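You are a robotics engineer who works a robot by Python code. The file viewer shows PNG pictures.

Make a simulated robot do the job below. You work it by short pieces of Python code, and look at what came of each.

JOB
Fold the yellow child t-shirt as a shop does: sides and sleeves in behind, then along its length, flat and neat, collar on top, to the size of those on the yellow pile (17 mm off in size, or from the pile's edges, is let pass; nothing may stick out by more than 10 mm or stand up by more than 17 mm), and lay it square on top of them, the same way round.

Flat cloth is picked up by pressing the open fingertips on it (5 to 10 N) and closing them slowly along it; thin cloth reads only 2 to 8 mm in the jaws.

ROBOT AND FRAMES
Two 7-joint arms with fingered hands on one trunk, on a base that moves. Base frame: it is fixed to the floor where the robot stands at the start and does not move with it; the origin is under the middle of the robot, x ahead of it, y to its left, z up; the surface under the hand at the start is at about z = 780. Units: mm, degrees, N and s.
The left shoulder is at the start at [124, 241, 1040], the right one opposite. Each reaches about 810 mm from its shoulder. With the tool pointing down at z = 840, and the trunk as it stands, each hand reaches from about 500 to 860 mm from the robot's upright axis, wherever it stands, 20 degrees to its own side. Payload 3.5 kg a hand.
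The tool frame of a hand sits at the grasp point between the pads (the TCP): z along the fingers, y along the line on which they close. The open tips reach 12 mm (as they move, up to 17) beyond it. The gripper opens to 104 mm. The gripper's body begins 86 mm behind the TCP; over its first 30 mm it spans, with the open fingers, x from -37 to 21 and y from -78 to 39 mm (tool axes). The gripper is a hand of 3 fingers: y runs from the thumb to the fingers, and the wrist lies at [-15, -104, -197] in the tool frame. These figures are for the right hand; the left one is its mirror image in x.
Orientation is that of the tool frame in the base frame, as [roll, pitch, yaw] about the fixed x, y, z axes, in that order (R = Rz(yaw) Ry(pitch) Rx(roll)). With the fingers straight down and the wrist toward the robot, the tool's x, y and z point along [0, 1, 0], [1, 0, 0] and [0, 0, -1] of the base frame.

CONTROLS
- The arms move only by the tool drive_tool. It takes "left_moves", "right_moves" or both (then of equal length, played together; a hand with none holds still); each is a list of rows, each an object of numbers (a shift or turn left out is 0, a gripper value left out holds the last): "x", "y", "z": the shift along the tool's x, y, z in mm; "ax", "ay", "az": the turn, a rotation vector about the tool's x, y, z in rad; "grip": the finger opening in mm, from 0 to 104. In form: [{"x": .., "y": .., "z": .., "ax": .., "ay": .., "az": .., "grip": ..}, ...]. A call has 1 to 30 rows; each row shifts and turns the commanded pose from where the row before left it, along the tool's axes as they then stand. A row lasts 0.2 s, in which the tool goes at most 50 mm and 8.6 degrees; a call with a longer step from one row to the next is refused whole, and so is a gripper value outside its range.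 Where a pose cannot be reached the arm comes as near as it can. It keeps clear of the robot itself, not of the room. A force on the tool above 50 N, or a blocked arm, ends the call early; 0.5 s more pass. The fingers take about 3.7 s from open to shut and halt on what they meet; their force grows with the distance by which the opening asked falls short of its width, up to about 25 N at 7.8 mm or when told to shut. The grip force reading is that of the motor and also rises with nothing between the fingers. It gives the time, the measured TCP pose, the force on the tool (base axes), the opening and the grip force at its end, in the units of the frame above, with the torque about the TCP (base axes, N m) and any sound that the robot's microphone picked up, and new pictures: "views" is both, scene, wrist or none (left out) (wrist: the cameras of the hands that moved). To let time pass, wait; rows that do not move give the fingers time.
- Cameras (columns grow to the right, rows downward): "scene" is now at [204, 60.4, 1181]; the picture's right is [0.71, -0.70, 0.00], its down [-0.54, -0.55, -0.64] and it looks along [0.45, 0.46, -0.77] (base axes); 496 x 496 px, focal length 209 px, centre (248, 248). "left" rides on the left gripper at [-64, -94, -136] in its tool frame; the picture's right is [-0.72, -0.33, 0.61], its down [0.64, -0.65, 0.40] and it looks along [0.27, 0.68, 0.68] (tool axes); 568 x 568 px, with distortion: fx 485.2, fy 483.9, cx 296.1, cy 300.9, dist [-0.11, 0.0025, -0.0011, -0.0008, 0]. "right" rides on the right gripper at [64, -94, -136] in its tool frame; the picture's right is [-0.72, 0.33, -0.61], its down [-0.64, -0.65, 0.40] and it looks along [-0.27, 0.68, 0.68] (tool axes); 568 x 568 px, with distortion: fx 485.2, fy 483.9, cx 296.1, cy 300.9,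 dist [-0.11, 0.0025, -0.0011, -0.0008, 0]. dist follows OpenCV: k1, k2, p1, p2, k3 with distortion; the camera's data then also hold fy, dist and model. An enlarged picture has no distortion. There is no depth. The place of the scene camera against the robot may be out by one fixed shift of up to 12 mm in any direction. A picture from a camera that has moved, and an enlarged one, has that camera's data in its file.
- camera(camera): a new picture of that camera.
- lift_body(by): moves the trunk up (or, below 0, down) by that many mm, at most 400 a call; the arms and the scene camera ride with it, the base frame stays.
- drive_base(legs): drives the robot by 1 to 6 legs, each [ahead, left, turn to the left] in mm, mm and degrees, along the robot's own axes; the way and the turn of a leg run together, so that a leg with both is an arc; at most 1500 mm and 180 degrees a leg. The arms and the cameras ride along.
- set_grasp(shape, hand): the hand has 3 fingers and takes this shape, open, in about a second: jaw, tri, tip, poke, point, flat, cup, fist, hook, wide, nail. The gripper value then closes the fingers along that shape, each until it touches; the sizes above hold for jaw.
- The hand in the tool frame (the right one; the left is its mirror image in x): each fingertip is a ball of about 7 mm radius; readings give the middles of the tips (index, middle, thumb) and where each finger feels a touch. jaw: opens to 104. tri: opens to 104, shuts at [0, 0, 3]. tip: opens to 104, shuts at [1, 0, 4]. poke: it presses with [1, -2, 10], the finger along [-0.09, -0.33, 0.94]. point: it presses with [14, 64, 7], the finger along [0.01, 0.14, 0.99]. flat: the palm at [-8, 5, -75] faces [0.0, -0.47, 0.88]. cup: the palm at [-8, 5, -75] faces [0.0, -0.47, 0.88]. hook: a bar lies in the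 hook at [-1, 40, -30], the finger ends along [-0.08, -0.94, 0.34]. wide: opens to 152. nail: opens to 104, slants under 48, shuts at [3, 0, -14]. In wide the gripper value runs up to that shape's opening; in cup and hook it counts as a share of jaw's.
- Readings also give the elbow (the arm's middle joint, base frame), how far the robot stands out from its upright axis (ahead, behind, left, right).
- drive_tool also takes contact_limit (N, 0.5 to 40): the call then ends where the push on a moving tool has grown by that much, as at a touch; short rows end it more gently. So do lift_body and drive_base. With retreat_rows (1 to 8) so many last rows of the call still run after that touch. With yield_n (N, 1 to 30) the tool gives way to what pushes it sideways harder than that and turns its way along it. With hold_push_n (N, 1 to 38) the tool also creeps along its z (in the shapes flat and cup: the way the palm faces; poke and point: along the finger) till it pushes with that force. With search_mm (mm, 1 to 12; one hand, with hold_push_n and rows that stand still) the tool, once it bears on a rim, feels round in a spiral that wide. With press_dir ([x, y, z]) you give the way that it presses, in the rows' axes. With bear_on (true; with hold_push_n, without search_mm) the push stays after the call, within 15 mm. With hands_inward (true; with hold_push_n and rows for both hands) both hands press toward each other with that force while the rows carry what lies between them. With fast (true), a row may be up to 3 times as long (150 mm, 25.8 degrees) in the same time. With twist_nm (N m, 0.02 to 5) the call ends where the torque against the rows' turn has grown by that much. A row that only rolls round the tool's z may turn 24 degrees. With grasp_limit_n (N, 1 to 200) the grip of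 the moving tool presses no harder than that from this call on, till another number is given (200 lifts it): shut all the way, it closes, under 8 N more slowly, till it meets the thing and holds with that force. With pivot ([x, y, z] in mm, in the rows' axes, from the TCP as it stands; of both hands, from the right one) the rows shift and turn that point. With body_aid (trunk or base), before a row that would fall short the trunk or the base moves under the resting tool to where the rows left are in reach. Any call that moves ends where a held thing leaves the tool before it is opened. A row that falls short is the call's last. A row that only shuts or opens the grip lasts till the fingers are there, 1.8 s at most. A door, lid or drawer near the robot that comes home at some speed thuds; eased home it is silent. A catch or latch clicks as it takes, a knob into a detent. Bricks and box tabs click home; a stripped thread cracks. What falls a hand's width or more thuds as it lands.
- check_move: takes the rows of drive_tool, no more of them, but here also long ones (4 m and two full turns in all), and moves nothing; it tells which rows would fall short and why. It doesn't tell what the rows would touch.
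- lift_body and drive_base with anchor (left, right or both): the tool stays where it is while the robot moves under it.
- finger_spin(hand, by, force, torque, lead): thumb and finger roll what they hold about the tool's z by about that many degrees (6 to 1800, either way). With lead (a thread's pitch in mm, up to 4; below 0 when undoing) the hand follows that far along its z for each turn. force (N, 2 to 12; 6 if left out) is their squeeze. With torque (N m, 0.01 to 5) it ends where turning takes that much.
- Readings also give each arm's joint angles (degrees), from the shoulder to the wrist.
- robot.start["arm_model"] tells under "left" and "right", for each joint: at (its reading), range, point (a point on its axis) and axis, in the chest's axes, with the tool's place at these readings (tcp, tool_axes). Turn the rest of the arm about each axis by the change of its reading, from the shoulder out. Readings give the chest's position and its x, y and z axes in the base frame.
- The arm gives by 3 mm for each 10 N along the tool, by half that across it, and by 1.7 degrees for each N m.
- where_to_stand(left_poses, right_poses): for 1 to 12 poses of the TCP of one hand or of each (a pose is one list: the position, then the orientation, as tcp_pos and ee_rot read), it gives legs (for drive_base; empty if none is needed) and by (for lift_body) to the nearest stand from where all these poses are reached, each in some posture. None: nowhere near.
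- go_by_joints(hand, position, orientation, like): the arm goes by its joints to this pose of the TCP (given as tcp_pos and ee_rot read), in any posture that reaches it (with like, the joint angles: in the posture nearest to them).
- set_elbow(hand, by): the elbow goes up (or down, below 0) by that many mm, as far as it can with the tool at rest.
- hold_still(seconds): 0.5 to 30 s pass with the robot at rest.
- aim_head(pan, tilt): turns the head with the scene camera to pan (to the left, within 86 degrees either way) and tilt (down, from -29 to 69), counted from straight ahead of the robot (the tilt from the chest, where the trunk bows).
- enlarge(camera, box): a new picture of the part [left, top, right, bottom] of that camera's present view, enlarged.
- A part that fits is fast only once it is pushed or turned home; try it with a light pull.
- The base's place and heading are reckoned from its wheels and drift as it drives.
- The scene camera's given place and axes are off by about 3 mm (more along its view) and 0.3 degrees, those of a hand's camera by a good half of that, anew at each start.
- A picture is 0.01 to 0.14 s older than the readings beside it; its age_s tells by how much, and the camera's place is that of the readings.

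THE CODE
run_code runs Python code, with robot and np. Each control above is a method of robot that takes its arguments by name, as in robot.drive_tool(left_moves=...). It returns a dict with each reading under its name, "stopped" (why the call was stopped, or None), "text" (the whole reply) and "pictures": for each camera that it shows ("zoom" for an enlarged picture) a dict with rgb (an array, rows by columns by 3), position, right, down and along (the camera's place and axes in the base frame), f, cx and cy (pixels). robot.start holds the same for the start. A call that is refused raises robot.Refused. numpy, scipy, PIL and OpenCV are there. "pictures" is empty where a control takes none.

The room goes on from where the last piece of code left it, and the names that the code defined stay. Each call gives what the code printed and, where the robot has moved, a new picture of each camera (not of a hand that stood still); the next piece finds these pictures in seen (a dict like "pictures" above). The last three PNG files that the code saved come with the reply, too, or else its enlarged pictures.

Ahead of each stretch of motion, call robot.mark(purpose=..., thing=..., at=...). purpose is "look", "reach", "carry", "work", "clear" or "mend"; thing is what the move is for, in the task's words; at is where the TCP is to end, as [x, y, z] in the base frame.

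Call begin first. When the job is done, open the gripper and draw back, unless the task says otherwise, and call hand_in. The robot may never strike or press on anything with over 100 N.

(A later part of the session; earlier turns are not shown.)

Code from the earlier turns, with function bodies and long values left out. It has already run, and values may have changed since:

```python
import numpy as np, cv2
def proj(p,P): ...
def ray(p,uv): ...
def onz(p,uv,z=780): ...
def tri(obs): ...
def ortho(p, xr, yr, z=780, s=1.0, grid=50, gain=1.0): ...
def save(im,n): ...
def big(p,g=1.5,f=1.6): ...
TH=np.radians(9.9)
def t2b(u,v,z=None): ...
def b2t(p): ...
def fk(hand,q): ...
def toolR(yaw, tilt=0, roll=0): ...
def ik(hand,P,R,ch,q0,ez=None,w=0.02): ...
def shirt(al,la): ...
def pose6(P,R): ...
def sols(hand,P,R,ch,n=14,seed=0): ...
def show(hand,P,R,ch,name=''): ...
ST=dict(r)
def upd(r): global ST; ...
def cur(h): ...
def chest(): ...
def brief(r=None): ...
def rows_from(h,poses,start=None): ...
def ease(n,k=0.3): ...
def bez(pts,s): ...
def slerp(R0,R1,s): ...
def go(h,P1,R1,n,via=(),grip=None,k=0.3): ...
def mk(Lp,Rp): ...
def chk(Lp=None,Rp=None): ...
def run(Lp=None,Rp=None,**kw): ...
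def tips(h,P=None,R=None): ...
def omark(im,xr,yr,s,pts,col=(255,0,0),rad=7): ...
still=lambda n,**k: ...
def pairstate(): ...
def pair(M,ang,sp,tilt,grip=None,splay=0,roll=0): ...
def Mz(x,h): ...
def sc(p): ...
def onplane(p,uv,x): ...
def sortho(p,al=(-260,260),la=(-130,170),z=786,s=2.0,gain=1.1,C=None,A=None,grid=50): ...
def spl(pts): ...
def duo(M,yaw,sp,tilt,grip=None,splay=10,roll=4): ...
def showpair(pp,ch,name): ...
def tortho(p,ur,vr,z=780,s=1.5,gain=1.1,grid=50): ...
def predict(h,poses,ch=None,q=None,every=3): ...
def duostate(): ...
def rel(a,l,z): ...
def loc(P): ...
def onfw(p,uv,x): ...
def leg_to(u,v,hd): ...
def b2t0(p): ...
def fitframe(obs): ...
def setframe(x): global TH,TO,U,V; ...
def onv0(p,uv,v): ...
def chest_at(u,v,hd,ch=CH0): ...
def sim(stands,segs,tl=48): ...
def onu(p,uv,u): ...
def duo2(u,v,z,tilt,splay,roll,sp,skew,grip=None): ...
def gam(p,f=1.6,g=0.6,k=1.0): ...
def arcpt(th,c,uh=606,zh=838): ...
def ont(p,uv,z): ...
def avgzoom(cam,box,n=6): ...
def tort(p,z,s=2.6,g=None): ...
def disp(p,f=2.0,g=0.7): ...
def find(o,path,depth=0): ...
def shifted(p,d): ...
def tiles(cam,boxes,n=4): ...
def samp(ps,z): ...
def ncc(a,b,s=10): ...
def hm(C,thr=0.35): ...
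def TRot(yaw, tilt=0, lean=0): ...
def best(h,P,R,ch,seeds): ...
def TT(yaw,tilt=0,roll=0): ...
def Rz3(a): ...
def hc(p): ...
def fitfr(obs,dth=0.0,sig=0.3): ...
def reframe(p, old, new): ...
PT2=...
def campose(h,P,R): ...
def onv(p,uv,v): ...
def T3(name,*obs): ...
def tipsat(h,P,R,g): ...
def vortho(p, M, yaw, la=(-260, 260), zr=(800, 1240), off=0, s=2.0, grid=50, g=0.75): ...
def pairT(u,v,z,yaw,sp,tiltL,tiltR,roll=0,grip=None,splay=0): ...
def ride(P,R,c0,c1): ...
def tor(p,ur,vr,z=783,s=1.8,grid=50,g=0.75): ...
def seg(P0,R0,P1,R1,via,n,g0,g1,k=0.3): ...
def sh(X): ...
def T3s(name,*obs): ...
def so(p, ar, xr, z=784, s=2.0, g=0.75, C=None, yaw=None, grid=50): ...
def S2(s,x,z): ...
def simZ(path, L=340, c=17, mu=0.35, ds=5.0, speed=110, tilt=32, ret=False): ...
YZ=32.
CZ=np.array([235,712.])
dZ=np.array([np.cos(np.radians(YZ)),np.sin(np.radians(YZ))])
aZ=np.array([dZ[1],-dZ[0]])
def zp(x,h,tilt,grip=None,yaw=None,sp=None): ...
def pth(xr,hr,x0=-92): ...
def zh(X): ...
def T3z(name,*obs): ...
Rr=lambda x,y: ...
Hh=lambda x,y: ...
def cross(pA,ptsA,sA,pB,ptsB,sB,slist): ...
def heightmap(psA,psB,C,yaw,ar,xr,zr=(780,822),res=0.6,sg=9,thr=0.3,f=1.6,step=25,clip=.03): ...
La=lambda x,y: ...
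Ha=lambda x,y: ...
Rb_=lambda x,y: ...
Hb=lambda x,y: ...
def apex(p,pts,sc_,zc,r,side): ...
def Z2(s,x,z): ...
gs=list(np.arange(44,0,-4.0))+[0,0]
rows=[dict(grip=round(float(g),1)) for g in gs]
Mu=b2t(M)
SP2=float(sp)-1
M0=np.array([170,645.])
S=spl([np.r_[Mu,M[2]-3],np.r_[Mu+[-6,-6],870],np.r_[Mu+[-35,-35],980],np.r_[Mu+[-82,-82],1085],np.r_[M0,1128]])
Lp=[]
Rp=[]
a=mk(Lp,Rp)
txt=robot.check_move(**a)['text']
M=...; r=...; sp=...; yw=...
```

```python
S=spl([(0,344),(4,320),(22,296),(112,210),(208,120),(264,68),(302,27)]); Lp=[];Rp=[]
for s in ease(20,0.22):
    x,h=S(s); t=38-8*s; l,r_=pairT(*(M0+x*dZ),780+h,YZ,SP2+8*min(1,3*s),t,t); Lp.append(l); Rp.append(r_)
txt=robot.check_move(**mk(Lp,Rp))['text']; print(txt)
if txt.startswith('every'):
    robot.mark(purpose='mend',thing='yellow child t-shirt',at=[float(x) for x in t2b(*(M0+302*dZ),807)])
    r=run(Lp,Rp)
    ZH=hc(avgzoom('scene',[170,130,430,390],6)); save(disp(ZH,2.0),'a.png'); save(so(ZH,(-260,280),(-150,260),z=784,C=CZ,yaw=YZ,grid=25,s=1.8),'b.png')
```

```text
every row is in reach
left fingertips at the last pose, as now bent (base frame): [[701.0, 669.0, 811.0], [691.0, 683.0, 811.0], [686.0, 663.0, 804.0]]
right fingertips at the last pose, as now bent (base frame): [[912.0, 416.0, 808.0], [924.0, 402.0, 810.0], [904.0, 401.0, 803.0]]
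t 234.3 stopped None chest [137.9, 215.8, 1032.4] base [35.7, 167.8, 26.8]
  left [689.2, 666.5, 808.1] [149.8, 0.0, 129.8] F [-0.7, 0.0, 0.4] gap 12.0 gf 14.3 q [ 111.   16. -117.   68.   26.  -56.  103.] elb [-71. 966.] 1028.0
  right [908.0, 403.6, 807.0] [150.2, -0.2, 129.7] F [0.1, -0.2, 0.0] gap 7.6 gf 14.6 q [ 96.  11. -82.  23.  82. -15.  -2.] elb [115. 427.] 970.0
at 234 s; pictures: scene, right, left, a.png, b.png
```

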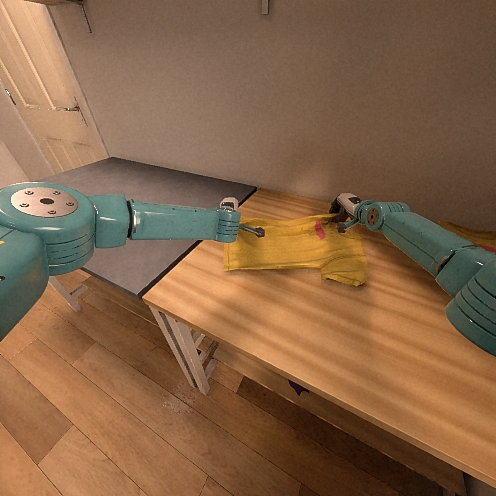

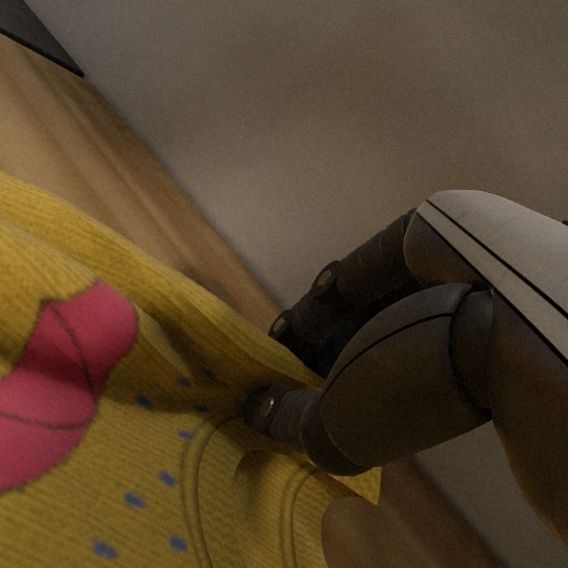

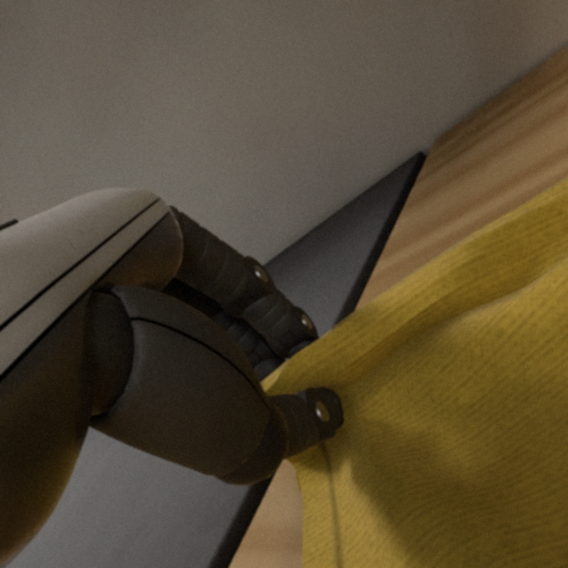

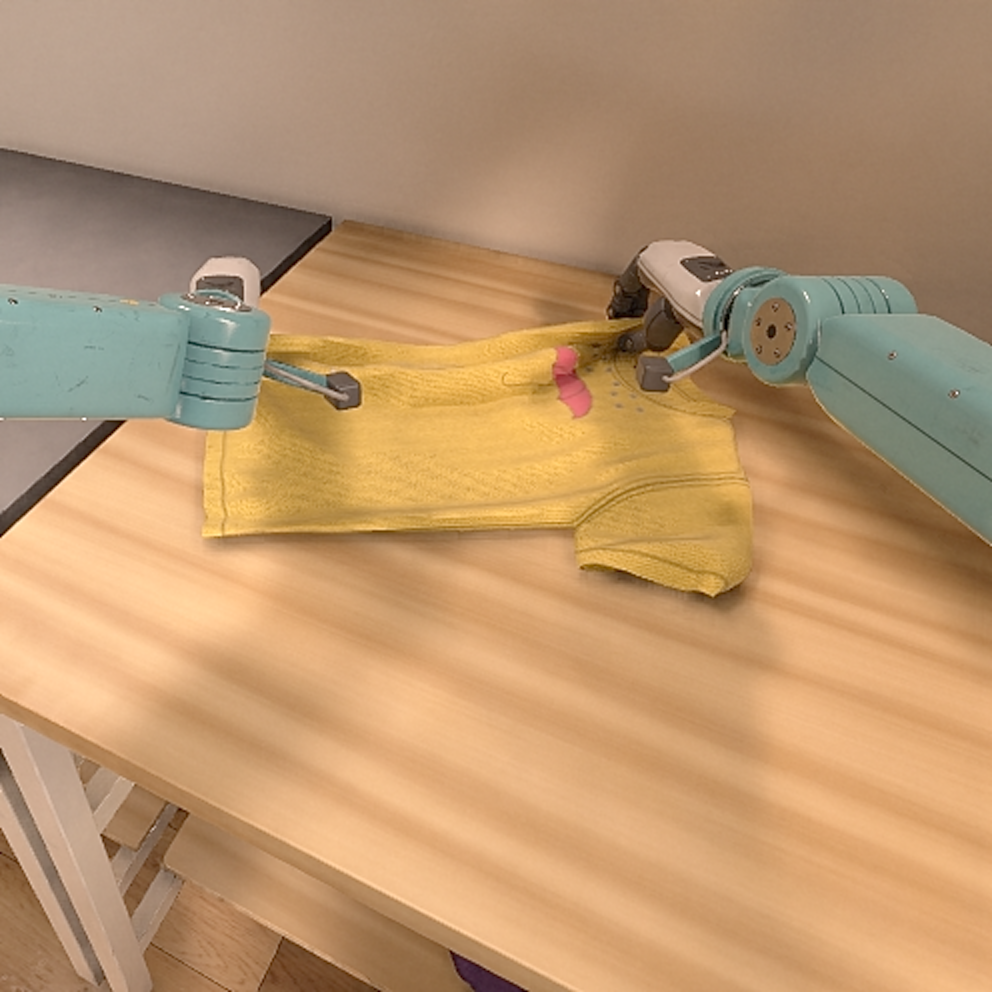

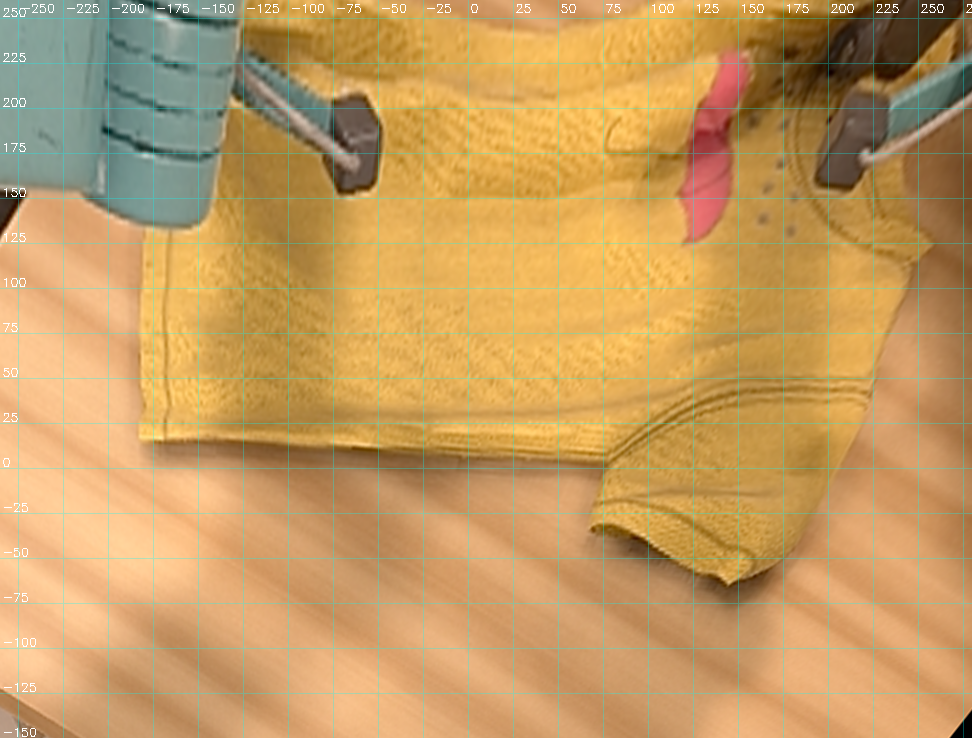

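```python
PLs,RLs=cur('left');PRs,RRs=cur('right')
op=[(5,20),(10,30),(14,40)]
Lp=[(PLs+[0,0,dz],RLs,g) for dz,g in op]; Rp=[(PRs+[0,0,dz],RRs,g) for dz,g in op]
n=11; YS=29.6
tL=Z2(-148,106,832); tR=Z2(205,95,832)
Lp+=seg(Lp[-1][0],RLs,tL,TT(YS,0,0),[PLs+[0,0,95],(PLs+tL)/2+[0,0,65]],n,42,56)
Rp+=seg(Rp[-1][0],RRs,tR,TT(YS,0,0),[PRs+[0,0,95],(PRs+tR)/2+[0,0,65]],n,42,56)
txt=robot.check_move(**mk(Lp,Rp))['text']; print(txt)
robot.mark(purpose='mend',thing='yellow child t-shirt',at=[float(x) for x in (tL+tR)/2])
r=run(Lp,Rp)
ZH=hc(avgzoom('scene',[170,130,430,390],6)); FR_=avgzoom('right',[0,0,568,568],6); FL_=avgzoom('left',[0,0,568,568],6)
OS=CZ-182*aZ+15*dZ; dS=np.array([np.cos(np.radians(YS)),np.sin(np.radians(YS))]); aS=np.array([dS[1],-dS[0]])
a_,b_=so(FL_,(-30,470),(-110,290)),so(FR_,(-30,470),(-110,290)); mix=np.hstack([a_[:,:430],b_[:,430:]])
save(np.hstack([mix,so(ZH,(-30,470),(-110,290))]),'a.png'); save(disp(ZH,2.0),'b.png')
for h in('left','right'): print(h,sh(cur(h)[0]).round(1))
```

```text
every row is in reach
left fingertips at the last pose, as now bent (base frame): [[620.0, 601.0, 829.0], [610.0, 615.0, 829.0], [603.0, 594.0, 831.0]]
right fingertips at the last pose, as now bent (base frame): [[830.0, 332.0, 827.0], [842.0, 319.0, 828.0], [821.0, 318.0, 830.0]]
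t 237.8 stopped None chest [137.9, 215.9, 1032.4] base [35.7, 167.8, 26.8]
  left [607.4, 598.7, 831.7] [-179.9, 0.3, 127.9] F [0.5, 0.2, 0.0] gap 55.4 gf 0.0 q [ 120.   22. -110.   80.   68.  -65.   77.] elb [-92. 989.] 1080.0
  right [825.8, 321.9, 830.7] [179.7, 0.1, 127.7] F [0.4, 0.9, 0.3] gap 54.2 gf 0.0 q [110.  28. -93.  55.  80. -53.  21.] elb [128. 342.] 1033.0
left [ 30.1  92.  831.7]
right [382.7  96.7 830.7]
at 238 s; pictures: scene, right, left, a.png, b.png
```

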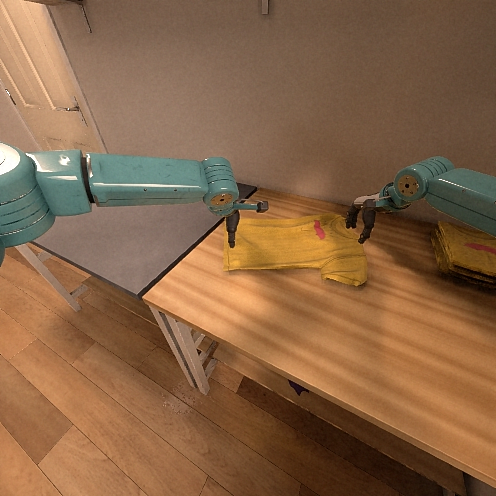

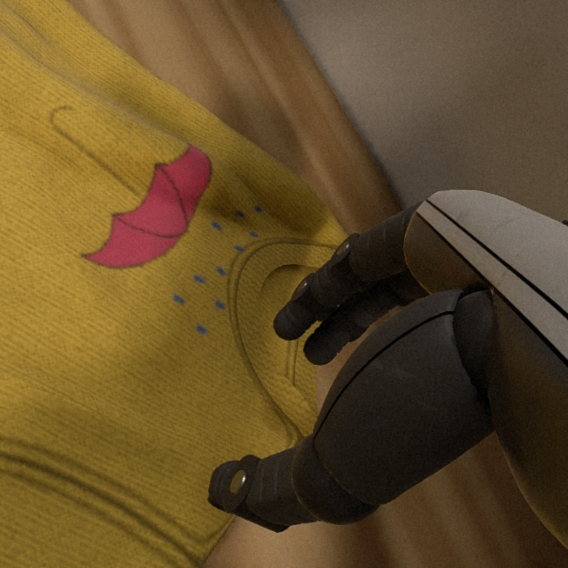

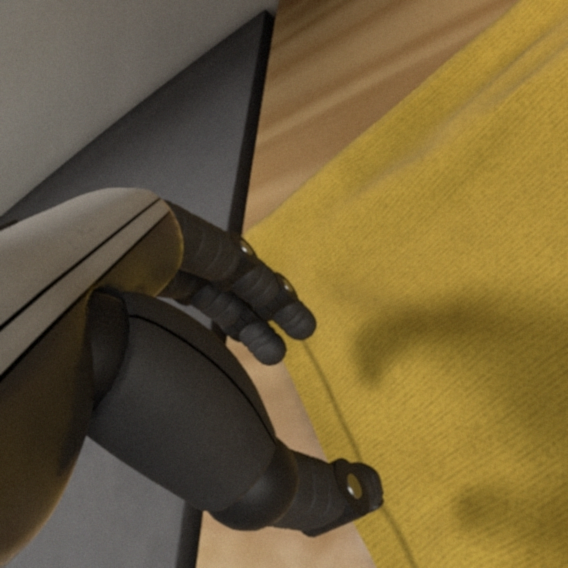

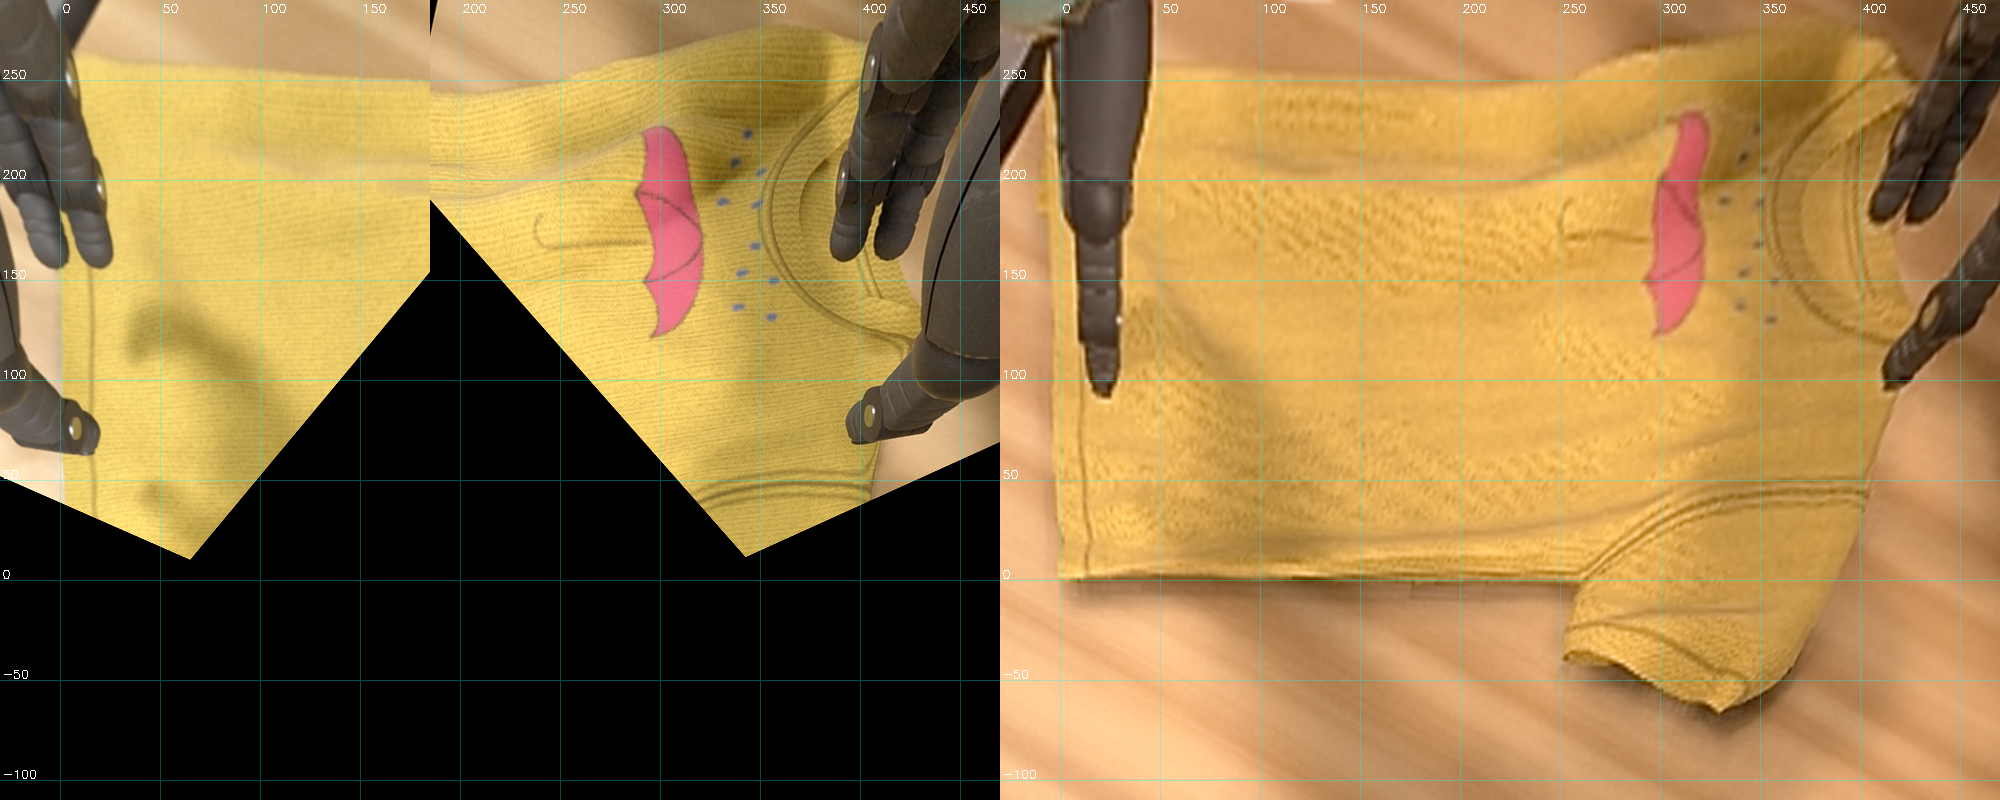

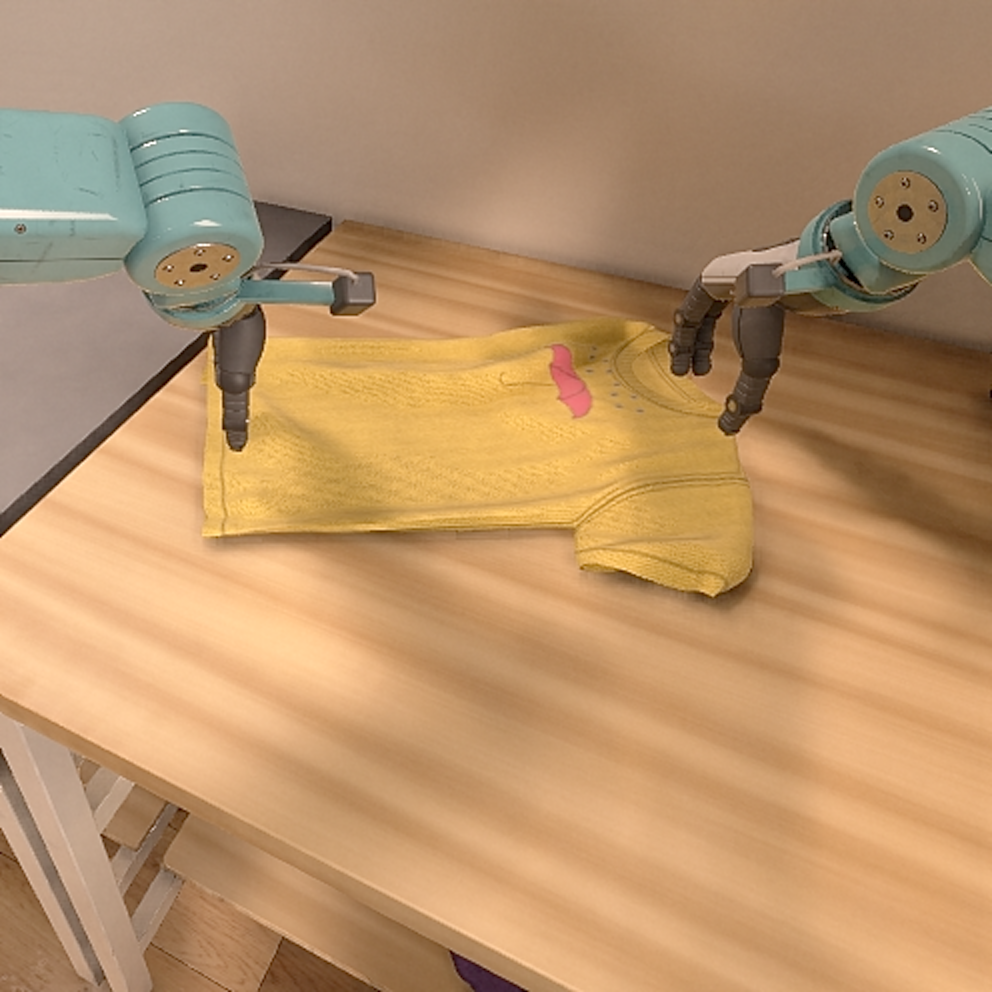

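```python
tL=S2(31,91,798); tR=S2(379,95.5,798)
Lp=go('left',tL,TT(YS+0.7,0,0),3,grip=56); Rp=go('right',tR,TT(YS+0.7,0,0),3,grip=56)
robot.mark(purpose='mend',thing='yellow child t-shirt',at=[float(x) for x in (tL+tR)/2])
r=run(Lp,Rp)
r=upd(robot.drive_tool(left_moves=still(5),right_moves=still(5),hold_push_n=7)); brief(r)
for h in('left','right'): print(h,[sh(t).round(1) for t in tips(h)])
Lq=robot.camera(camera='left')['pictures']['left']; Rq=robot.camera(camera='right')['pictures']['right']
a_,b_=so(Lq,(-20,120),(-20,160),s=4,grid=20),so(Rq,(290,430),(20,200),s=4,grid=20); save(np.hstack([a_,b_]),'a.png')
```

```text
t 239.0 stopped None chest [138.0, 215.9, 1032.5] base [35.7, 167.8, 26.8]
  left [607.6, 597.8, 798.0] [-180.0, -0.2, 127.9] F [0.1, 0.0, 0.3] gap 55.4 gf 0.1 q [ 117.   21. -111.   79.   64.  -63.   79.] elb [-88. 987.] 1062.0
  right [823.6, 323.5, 798.8] [-179.7, 0.1, 128.1] F [0.1, -0.1, -0.2] gap 54.2 gf 0.1 q [106.  27. -93.  54.  79. -51.  21.] elb [128. 345.] 1016.0
t 240.5 stopped None chest [136.7, 215.2, 1032.7] base [35.7, 167.8, 26.8]
  left [607.8, 597.8, 794.0] [179.6, -0.1, 127.9] F [-0.2, 0.5, 7.7] gap 56.0 gf 0.1 q [ 116.   21. -111.   79.   63.  -63.   80.] elb [-88. 987.] 1059.0
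  right [823.1, 323.6, 793.1] [179.8, 0.1, 128.2] F [0.4, -1.4, 7.1] gap 56.0 gf 0.1 q [105.  27. -93.  54.  78. -50.  21.] elb [128. 345.] 1012.0
left [array([ 36.5, 126.9, 790.6]), array([ 19.6, 126.6, 790. ]), array([ 31.7,  55.9, 790.7])]
right [array([373.4, 129.2, 789.6]), array([390.3, 131.7, 788.8]), array([380.9,  60. , 790.5])]
at 240 s; pictures: scene, right, left, a.png
```

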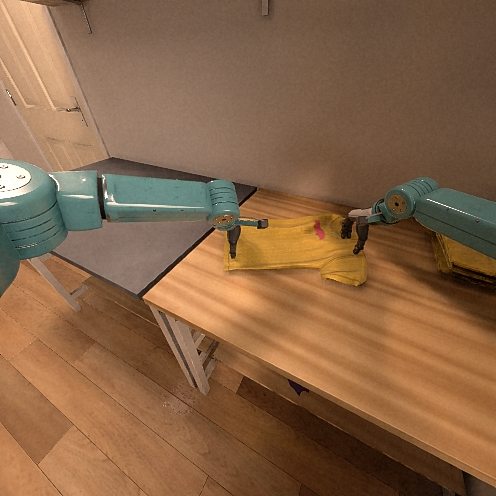

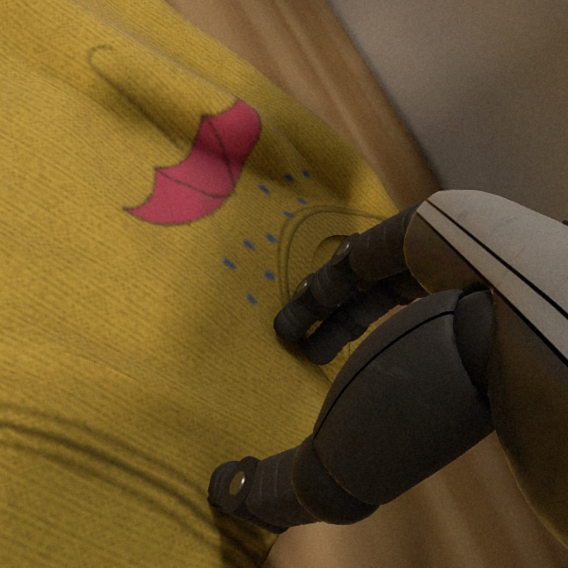

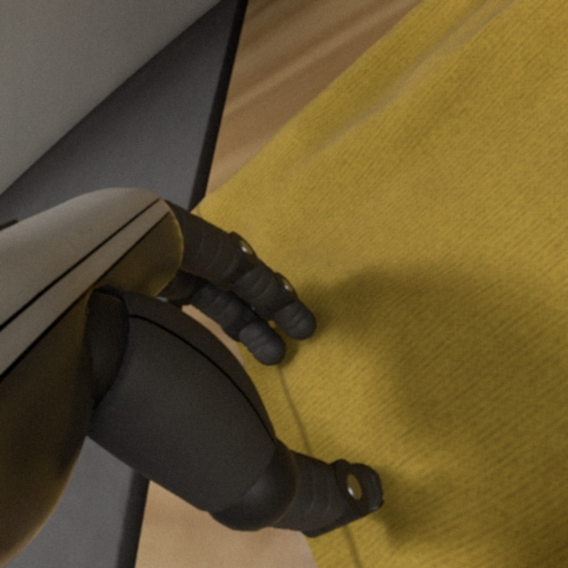

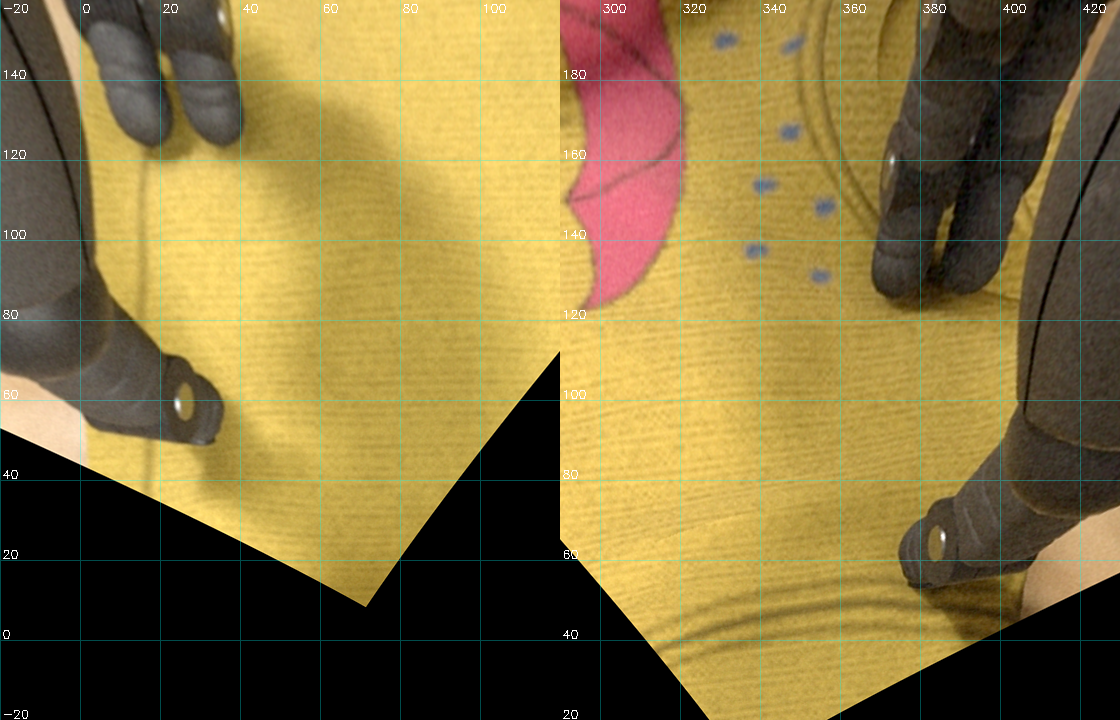

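```python
brief(); print(PT2)
ps=robot.camera(camera='scene')['pictures']['scene']; pl=robot.camera(camera='left')['pictures']['left']; pr=robot.camera(camera='right')['pictures']['right']
save(gam(ps,2.0),'s.png'); save(gam(pl),'l.png'); save(gam(pr),'r.png')
```

```text
t 240.5 stopped None chest [136.7, 215.2, 1032.7] base [35.7, 167.8, 26.8]
  left [607.8, 597.8, 794.0] [179.6, -0.1, 127.9] F [-0.2, 0.5, 7.7] gap 56.0 gf 0.1 q [ 116.   21. -111.   79.   63.  -63.   80.] elb [-88. 987.] 1059.0
  right [823.1, 323.6, 793.1] [179.8, 0.1, 128.2] F [0.4, -1.4, 7.1] gap 56.0 gf 0.1 q [105.  27. -93.  54.  78. -50.  21.] elb [128. 345.] 1012.0
{'NL': (399, 364, 829), 'NR': (402, 189, 831), 'FL': (589, 371, 835), 'FR': (589, 192, 835), 'botNL': (410.5, 367.6, 785), 'midNL': (402, 356, 806), 'midNR': (405, 182.7, 811), 'botFL': (584.3, 374.8, 800.6), 'topNL': (400, 363.6, 827.5), 'topNR': (402, 188.4, 830.5)}
at 240 s; pictures: s.png, l.png, r.png
```

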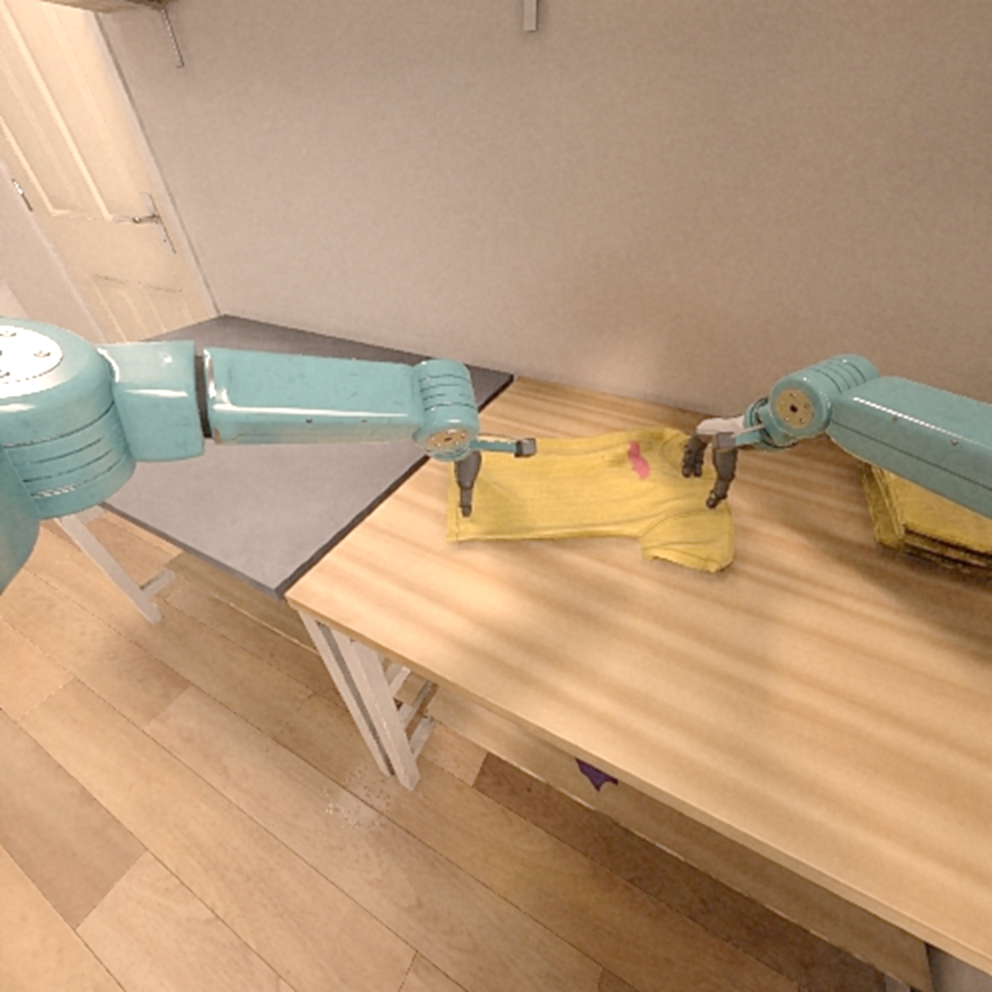

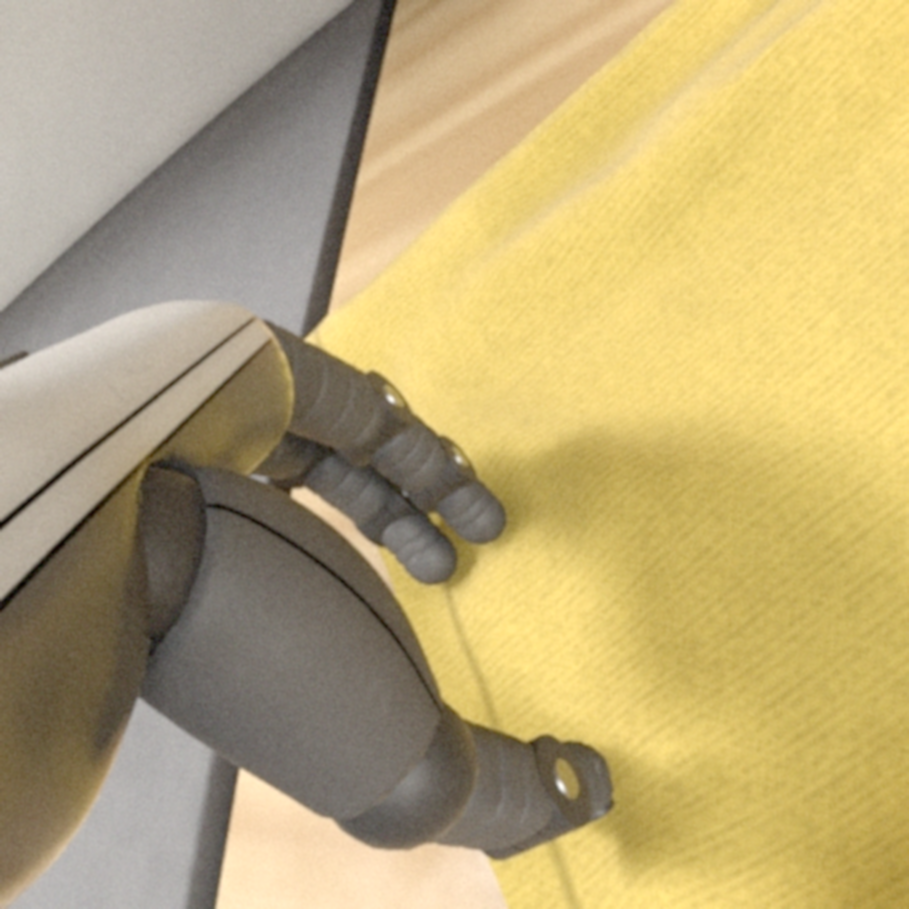

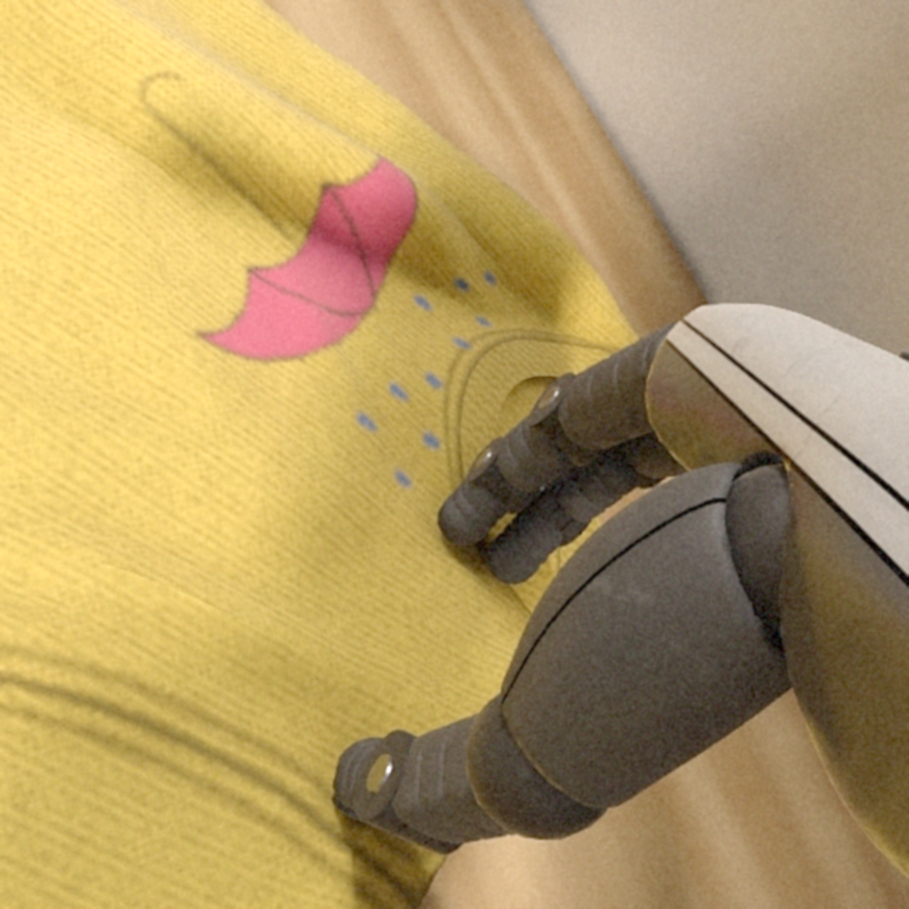

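```python
M,yw,sp=duostate()
robot.mark(purpose='reach',thing='side fold line of the yellow child t-shirt',at=[float(x) for x in cur('right')[0]])
rows=[{'grip':float(round(g,1))} for g in np.linspace(52,0,15)]+[{'grip':0.0}]*2
r=upd(robot.drive_tool(left_moves=rows,right_moves=[dict(x) for x in rows],hold_push_n=7,grasp_limit_n=15)); brief(r)
print(r['left_fingertips'],r['right_fingertips'],r.get('left_touch'),r.get('right_touch'))
```

```text
t 247.3 stopped None chest [136.8, 215.5, 1032.7] base [35.7, 167.8, 26.8]
  left [607.7, 598.6, 792.5] [179.5, 0.0, 128.0] F [-0.1, 1.1, 7.3] gap 11.8 gf 14.8 q [ 116.   21. -110.   79.   63.  -63.   80.] elb [-87. 988.] 1057.0
  right [823.4, 324.7, 791.9] [179.7, 0.0, 128.2] F [1.2, 0.6, 8.2] gap 10.0 gf 14.8 q [105.  27. -93.  54.  78. -50.  21.] elb [128. 346.] 1011.0
[[-5.8, 10.1, 1.7], [10.9, 10.0, 1.9], [-0.7, -6.7, 1.6]] [[6.2, 8.4, 2.7], [-10.1, 10.8, 3.4], [1.3, -6.9, 1.0]] None None
at 247 s; pictures: scene, right, left
```

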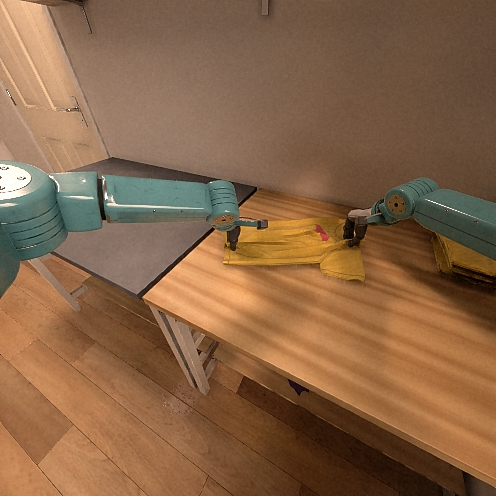

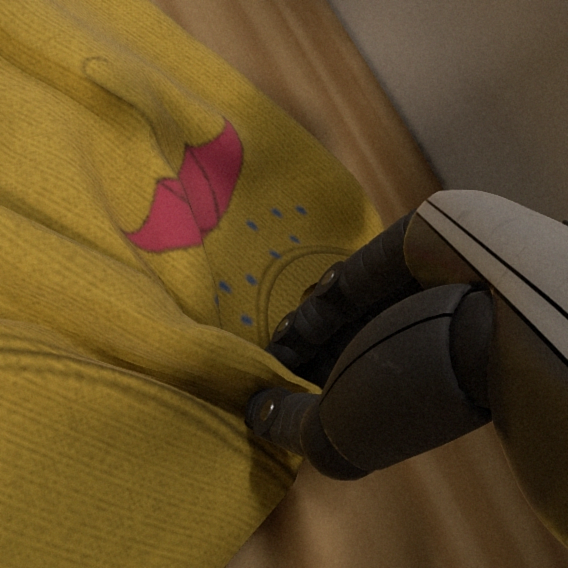

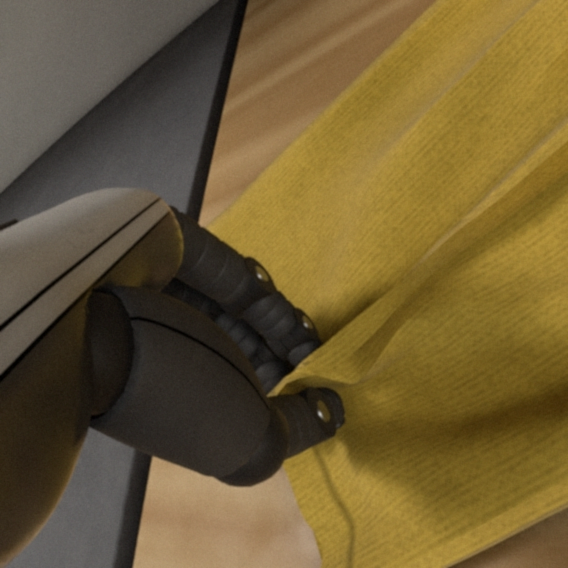

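```python
a=avgzoom('left',[220,290,400,470],3); b=avgzoom('right',[200,280,380,460],3)
save(np.hstack([disp(a,1.2),disp(b,1.2)]),'z.png')
M,yw,sp=duostate(); print(b2t(M),yw-np.degrees(TH),sp, aZ,dZ)
print(zh(cur('left')[0]),zh(cur('right')[0]))
```

```text
[334.4 742.9] 30.310418398404657 348.63691715020656 [ 0.5 -0.8] [0.8 0.5]
[-147.8  105.8  792.5] [200.7  95.5 791.9]
at 247 s; pictures: z.png
```

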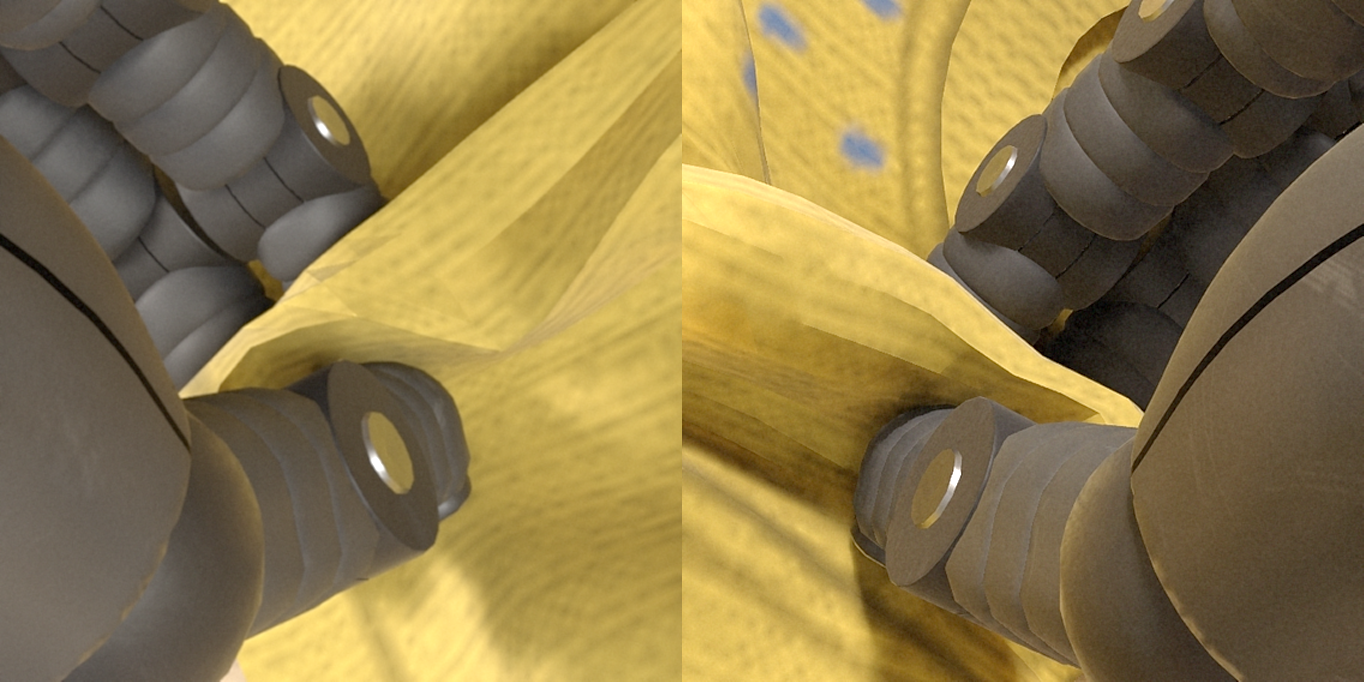

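```python
brief()
CZ=np.array([295.,727.]); M,yw,sp=duostate(); SPZ=sp-1.0
L1,R1=zp(-88,362,38)
def liftp(h,tgt,n=18):
    P0,R0=cur(h); P0=P0.copy()
    return [(bez([P0,P0+[0,0,150],tgt[0]-[0,0,60]*np.array(1.0),tgt[0]],s),slerp(R0,tgt[1],s),None) for s in ease(n)]
Lp,Rp=liftp('left',L1),liftp('right',R1)
chk(Lp,Rp)
ql=predict('left',Lp,every=6); qr=predict('right',Rp,every=6)
pth=[(-91,332,38),(-84,305,37),(-42,270,36),(36,221,34),(84,190,33),(98,174,32),(83,146,33),(24,81,36),(-42,22,38)]
ps_=[zp(*p) for p in pth]
predict('left',[p[0] for p in ps_],q=ql,every=2); predict('right',[p[1] for p in ps_],q=qr,every=2)
```

```text
t 247.3 stopped None chest [136.8, 215.5, 1032.7] base [35.7, 167.8, 26.8]
  left [607.7, 598.6, 792.5] [179.5, 0.0, 128.0] F [-0.1, 1.1, 7.3] gap 11.8 gf 14.8 q [ 116.   21. -110.   79.   63.  -63.   80.] elb [-87. 988.] 1057.0
  right [823.4, 324.7, 791.9] [179.7, 0.0, 128.2] F [1.2, 0.6, 8.2] gap 10.0 gf 14.8 q [105.  27. -93.  54.  78. -50.  21.] elb [128. 346.] 1011.0
left_moves max step 31.6 mm 2.7 deg
right_moves max step 31.4 mm 2.7 deg
every row is in reach
left fingertips at the last pose, as now bent (base frame): [[505.0, 528.0, 1143.0], [494.0, 541.0, 1143.0], [492.0, 524.0, 1134.0]]
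right fingertips at the last pose, as now bent (base frame): [[719.0, 271.0, 1140.0], [731.0, 259.0, 1142.0], [712.0, 258.0, 1132.0]]
  left 5 [ 130.   26. -108.   96.   60.  -74.   88.] err 0 elb [-120. 1002.] 1125
  left 11 [ 148.   29. -101.  114.   62.  -90.   95.] err 0 elb [-173.  999.] 1203
  left 17 [156.  29. -98. 117.  60. -96.  96.] err 0 elb [-196.  987.] 1232
  right 5 [116.  40. -91.  78.  70. -53.  34.] err 0 elb [115. 278.] 1062
  right 11 [128.  54. -84. 103.  65. -60.  45.] err 0 elb [ 75. 205.] 1100
  right 17 [133.  58. -80. 109.  61. -59.  49.] err 0 elb [ 60. 185.] 1109
  left 1 [ 151.   29. -102.  123.   55.  -96.  103.] err 0 elb [-180.  993.] 1214
  left 3 [ 138.   29. -112.  106.   41.  -79.  100.] err 0 elb [-142. 1008.] 1156
  left 5 [ 130.   26. -114.   92.   38.  -68.   97.] err 0 elb [-118. 1001.] 1124
  left 7 [ 122.   26. -120.  110.   21.  -85.  116.] err 0 elb [-109. 1008.] 1080
  left 8 [ 114.   22. -124.  119.   12. -100.  125.] err 0 elb [-92. 995.] 1039
  right 1 [127.  61. -82. 115.  54. -55.  54.] err 0 elb [ 59. 176.] 1086
  right 3 [116.  44. -87.  89.  47. -42.  52.] err 0 elb [108. 256.] 1062
  right 5 [112.  32. -90.  68.  51. -33.  45.] err 0 elb [124. 317.] 1047
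  right 7 [ 92.  47. -80.  94.  17. -37.  68.] err 0 elb [ 98. 242.] 969
  right 8 [ 76.  55. -75. 107.  -3. -39.  80.] err 0 elb [ 62. 196.] 931
at 247 s; pictures: scene
```

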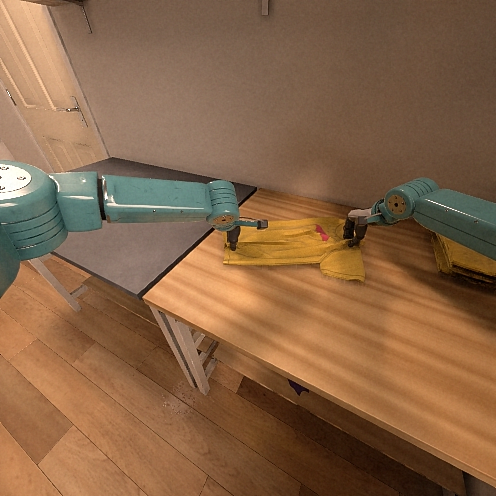

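```python
robot.mark(purpose='work',thing='yellow child t-shirt: lift by the side fold line',at=[float(x) for x in R1[0]])
r=run(Lp,Rp)
print(r['left_fingertips'],r['right_fingertips'])
print(zh(cur('left')[0]),zh(cur('right')[0]))
z1=avgzoom('scene',[160,60,440,340],4); save(disp(z1,1.6),'z.png')
```

```text
t 251.4 stopped None chest [138.0, 215.9, 1032.4] base [35.7, 167.8, 26.8]
  left [494.7, 527.3, 1138.5] [142.8, -0.2, 129.9] F [-0.5, -0.4, 0.2] gap 6.8 gf 14.7 q [155.  29. -97. 117.  60. -96.  95.] elb [-191.  988.] 1229.0
  right [716.3, 261.1, 1137.2] [142.5, 0.2, 129.8] F [0.6, -1.0, -1.0] gap 8.6 gf 14.5 q [132.  58. -80. 109.  61. -59.  49.] elb [ 62. 187.] 1107.0
[[-6.0, 10.3, 3.3], [10.7, 9.2, 2.8], [-0.8, -4.9, 1.0]] [[7.0, 10.2, 3.0], [-9.5, 11.1, 3.2], [1.1, -5.4, 1.2]]
[-184.7  -85.4 1138.5] [ 161.7  -86.3 1137.2]
at 252 s; pictures: scene, right, left, z.png
```

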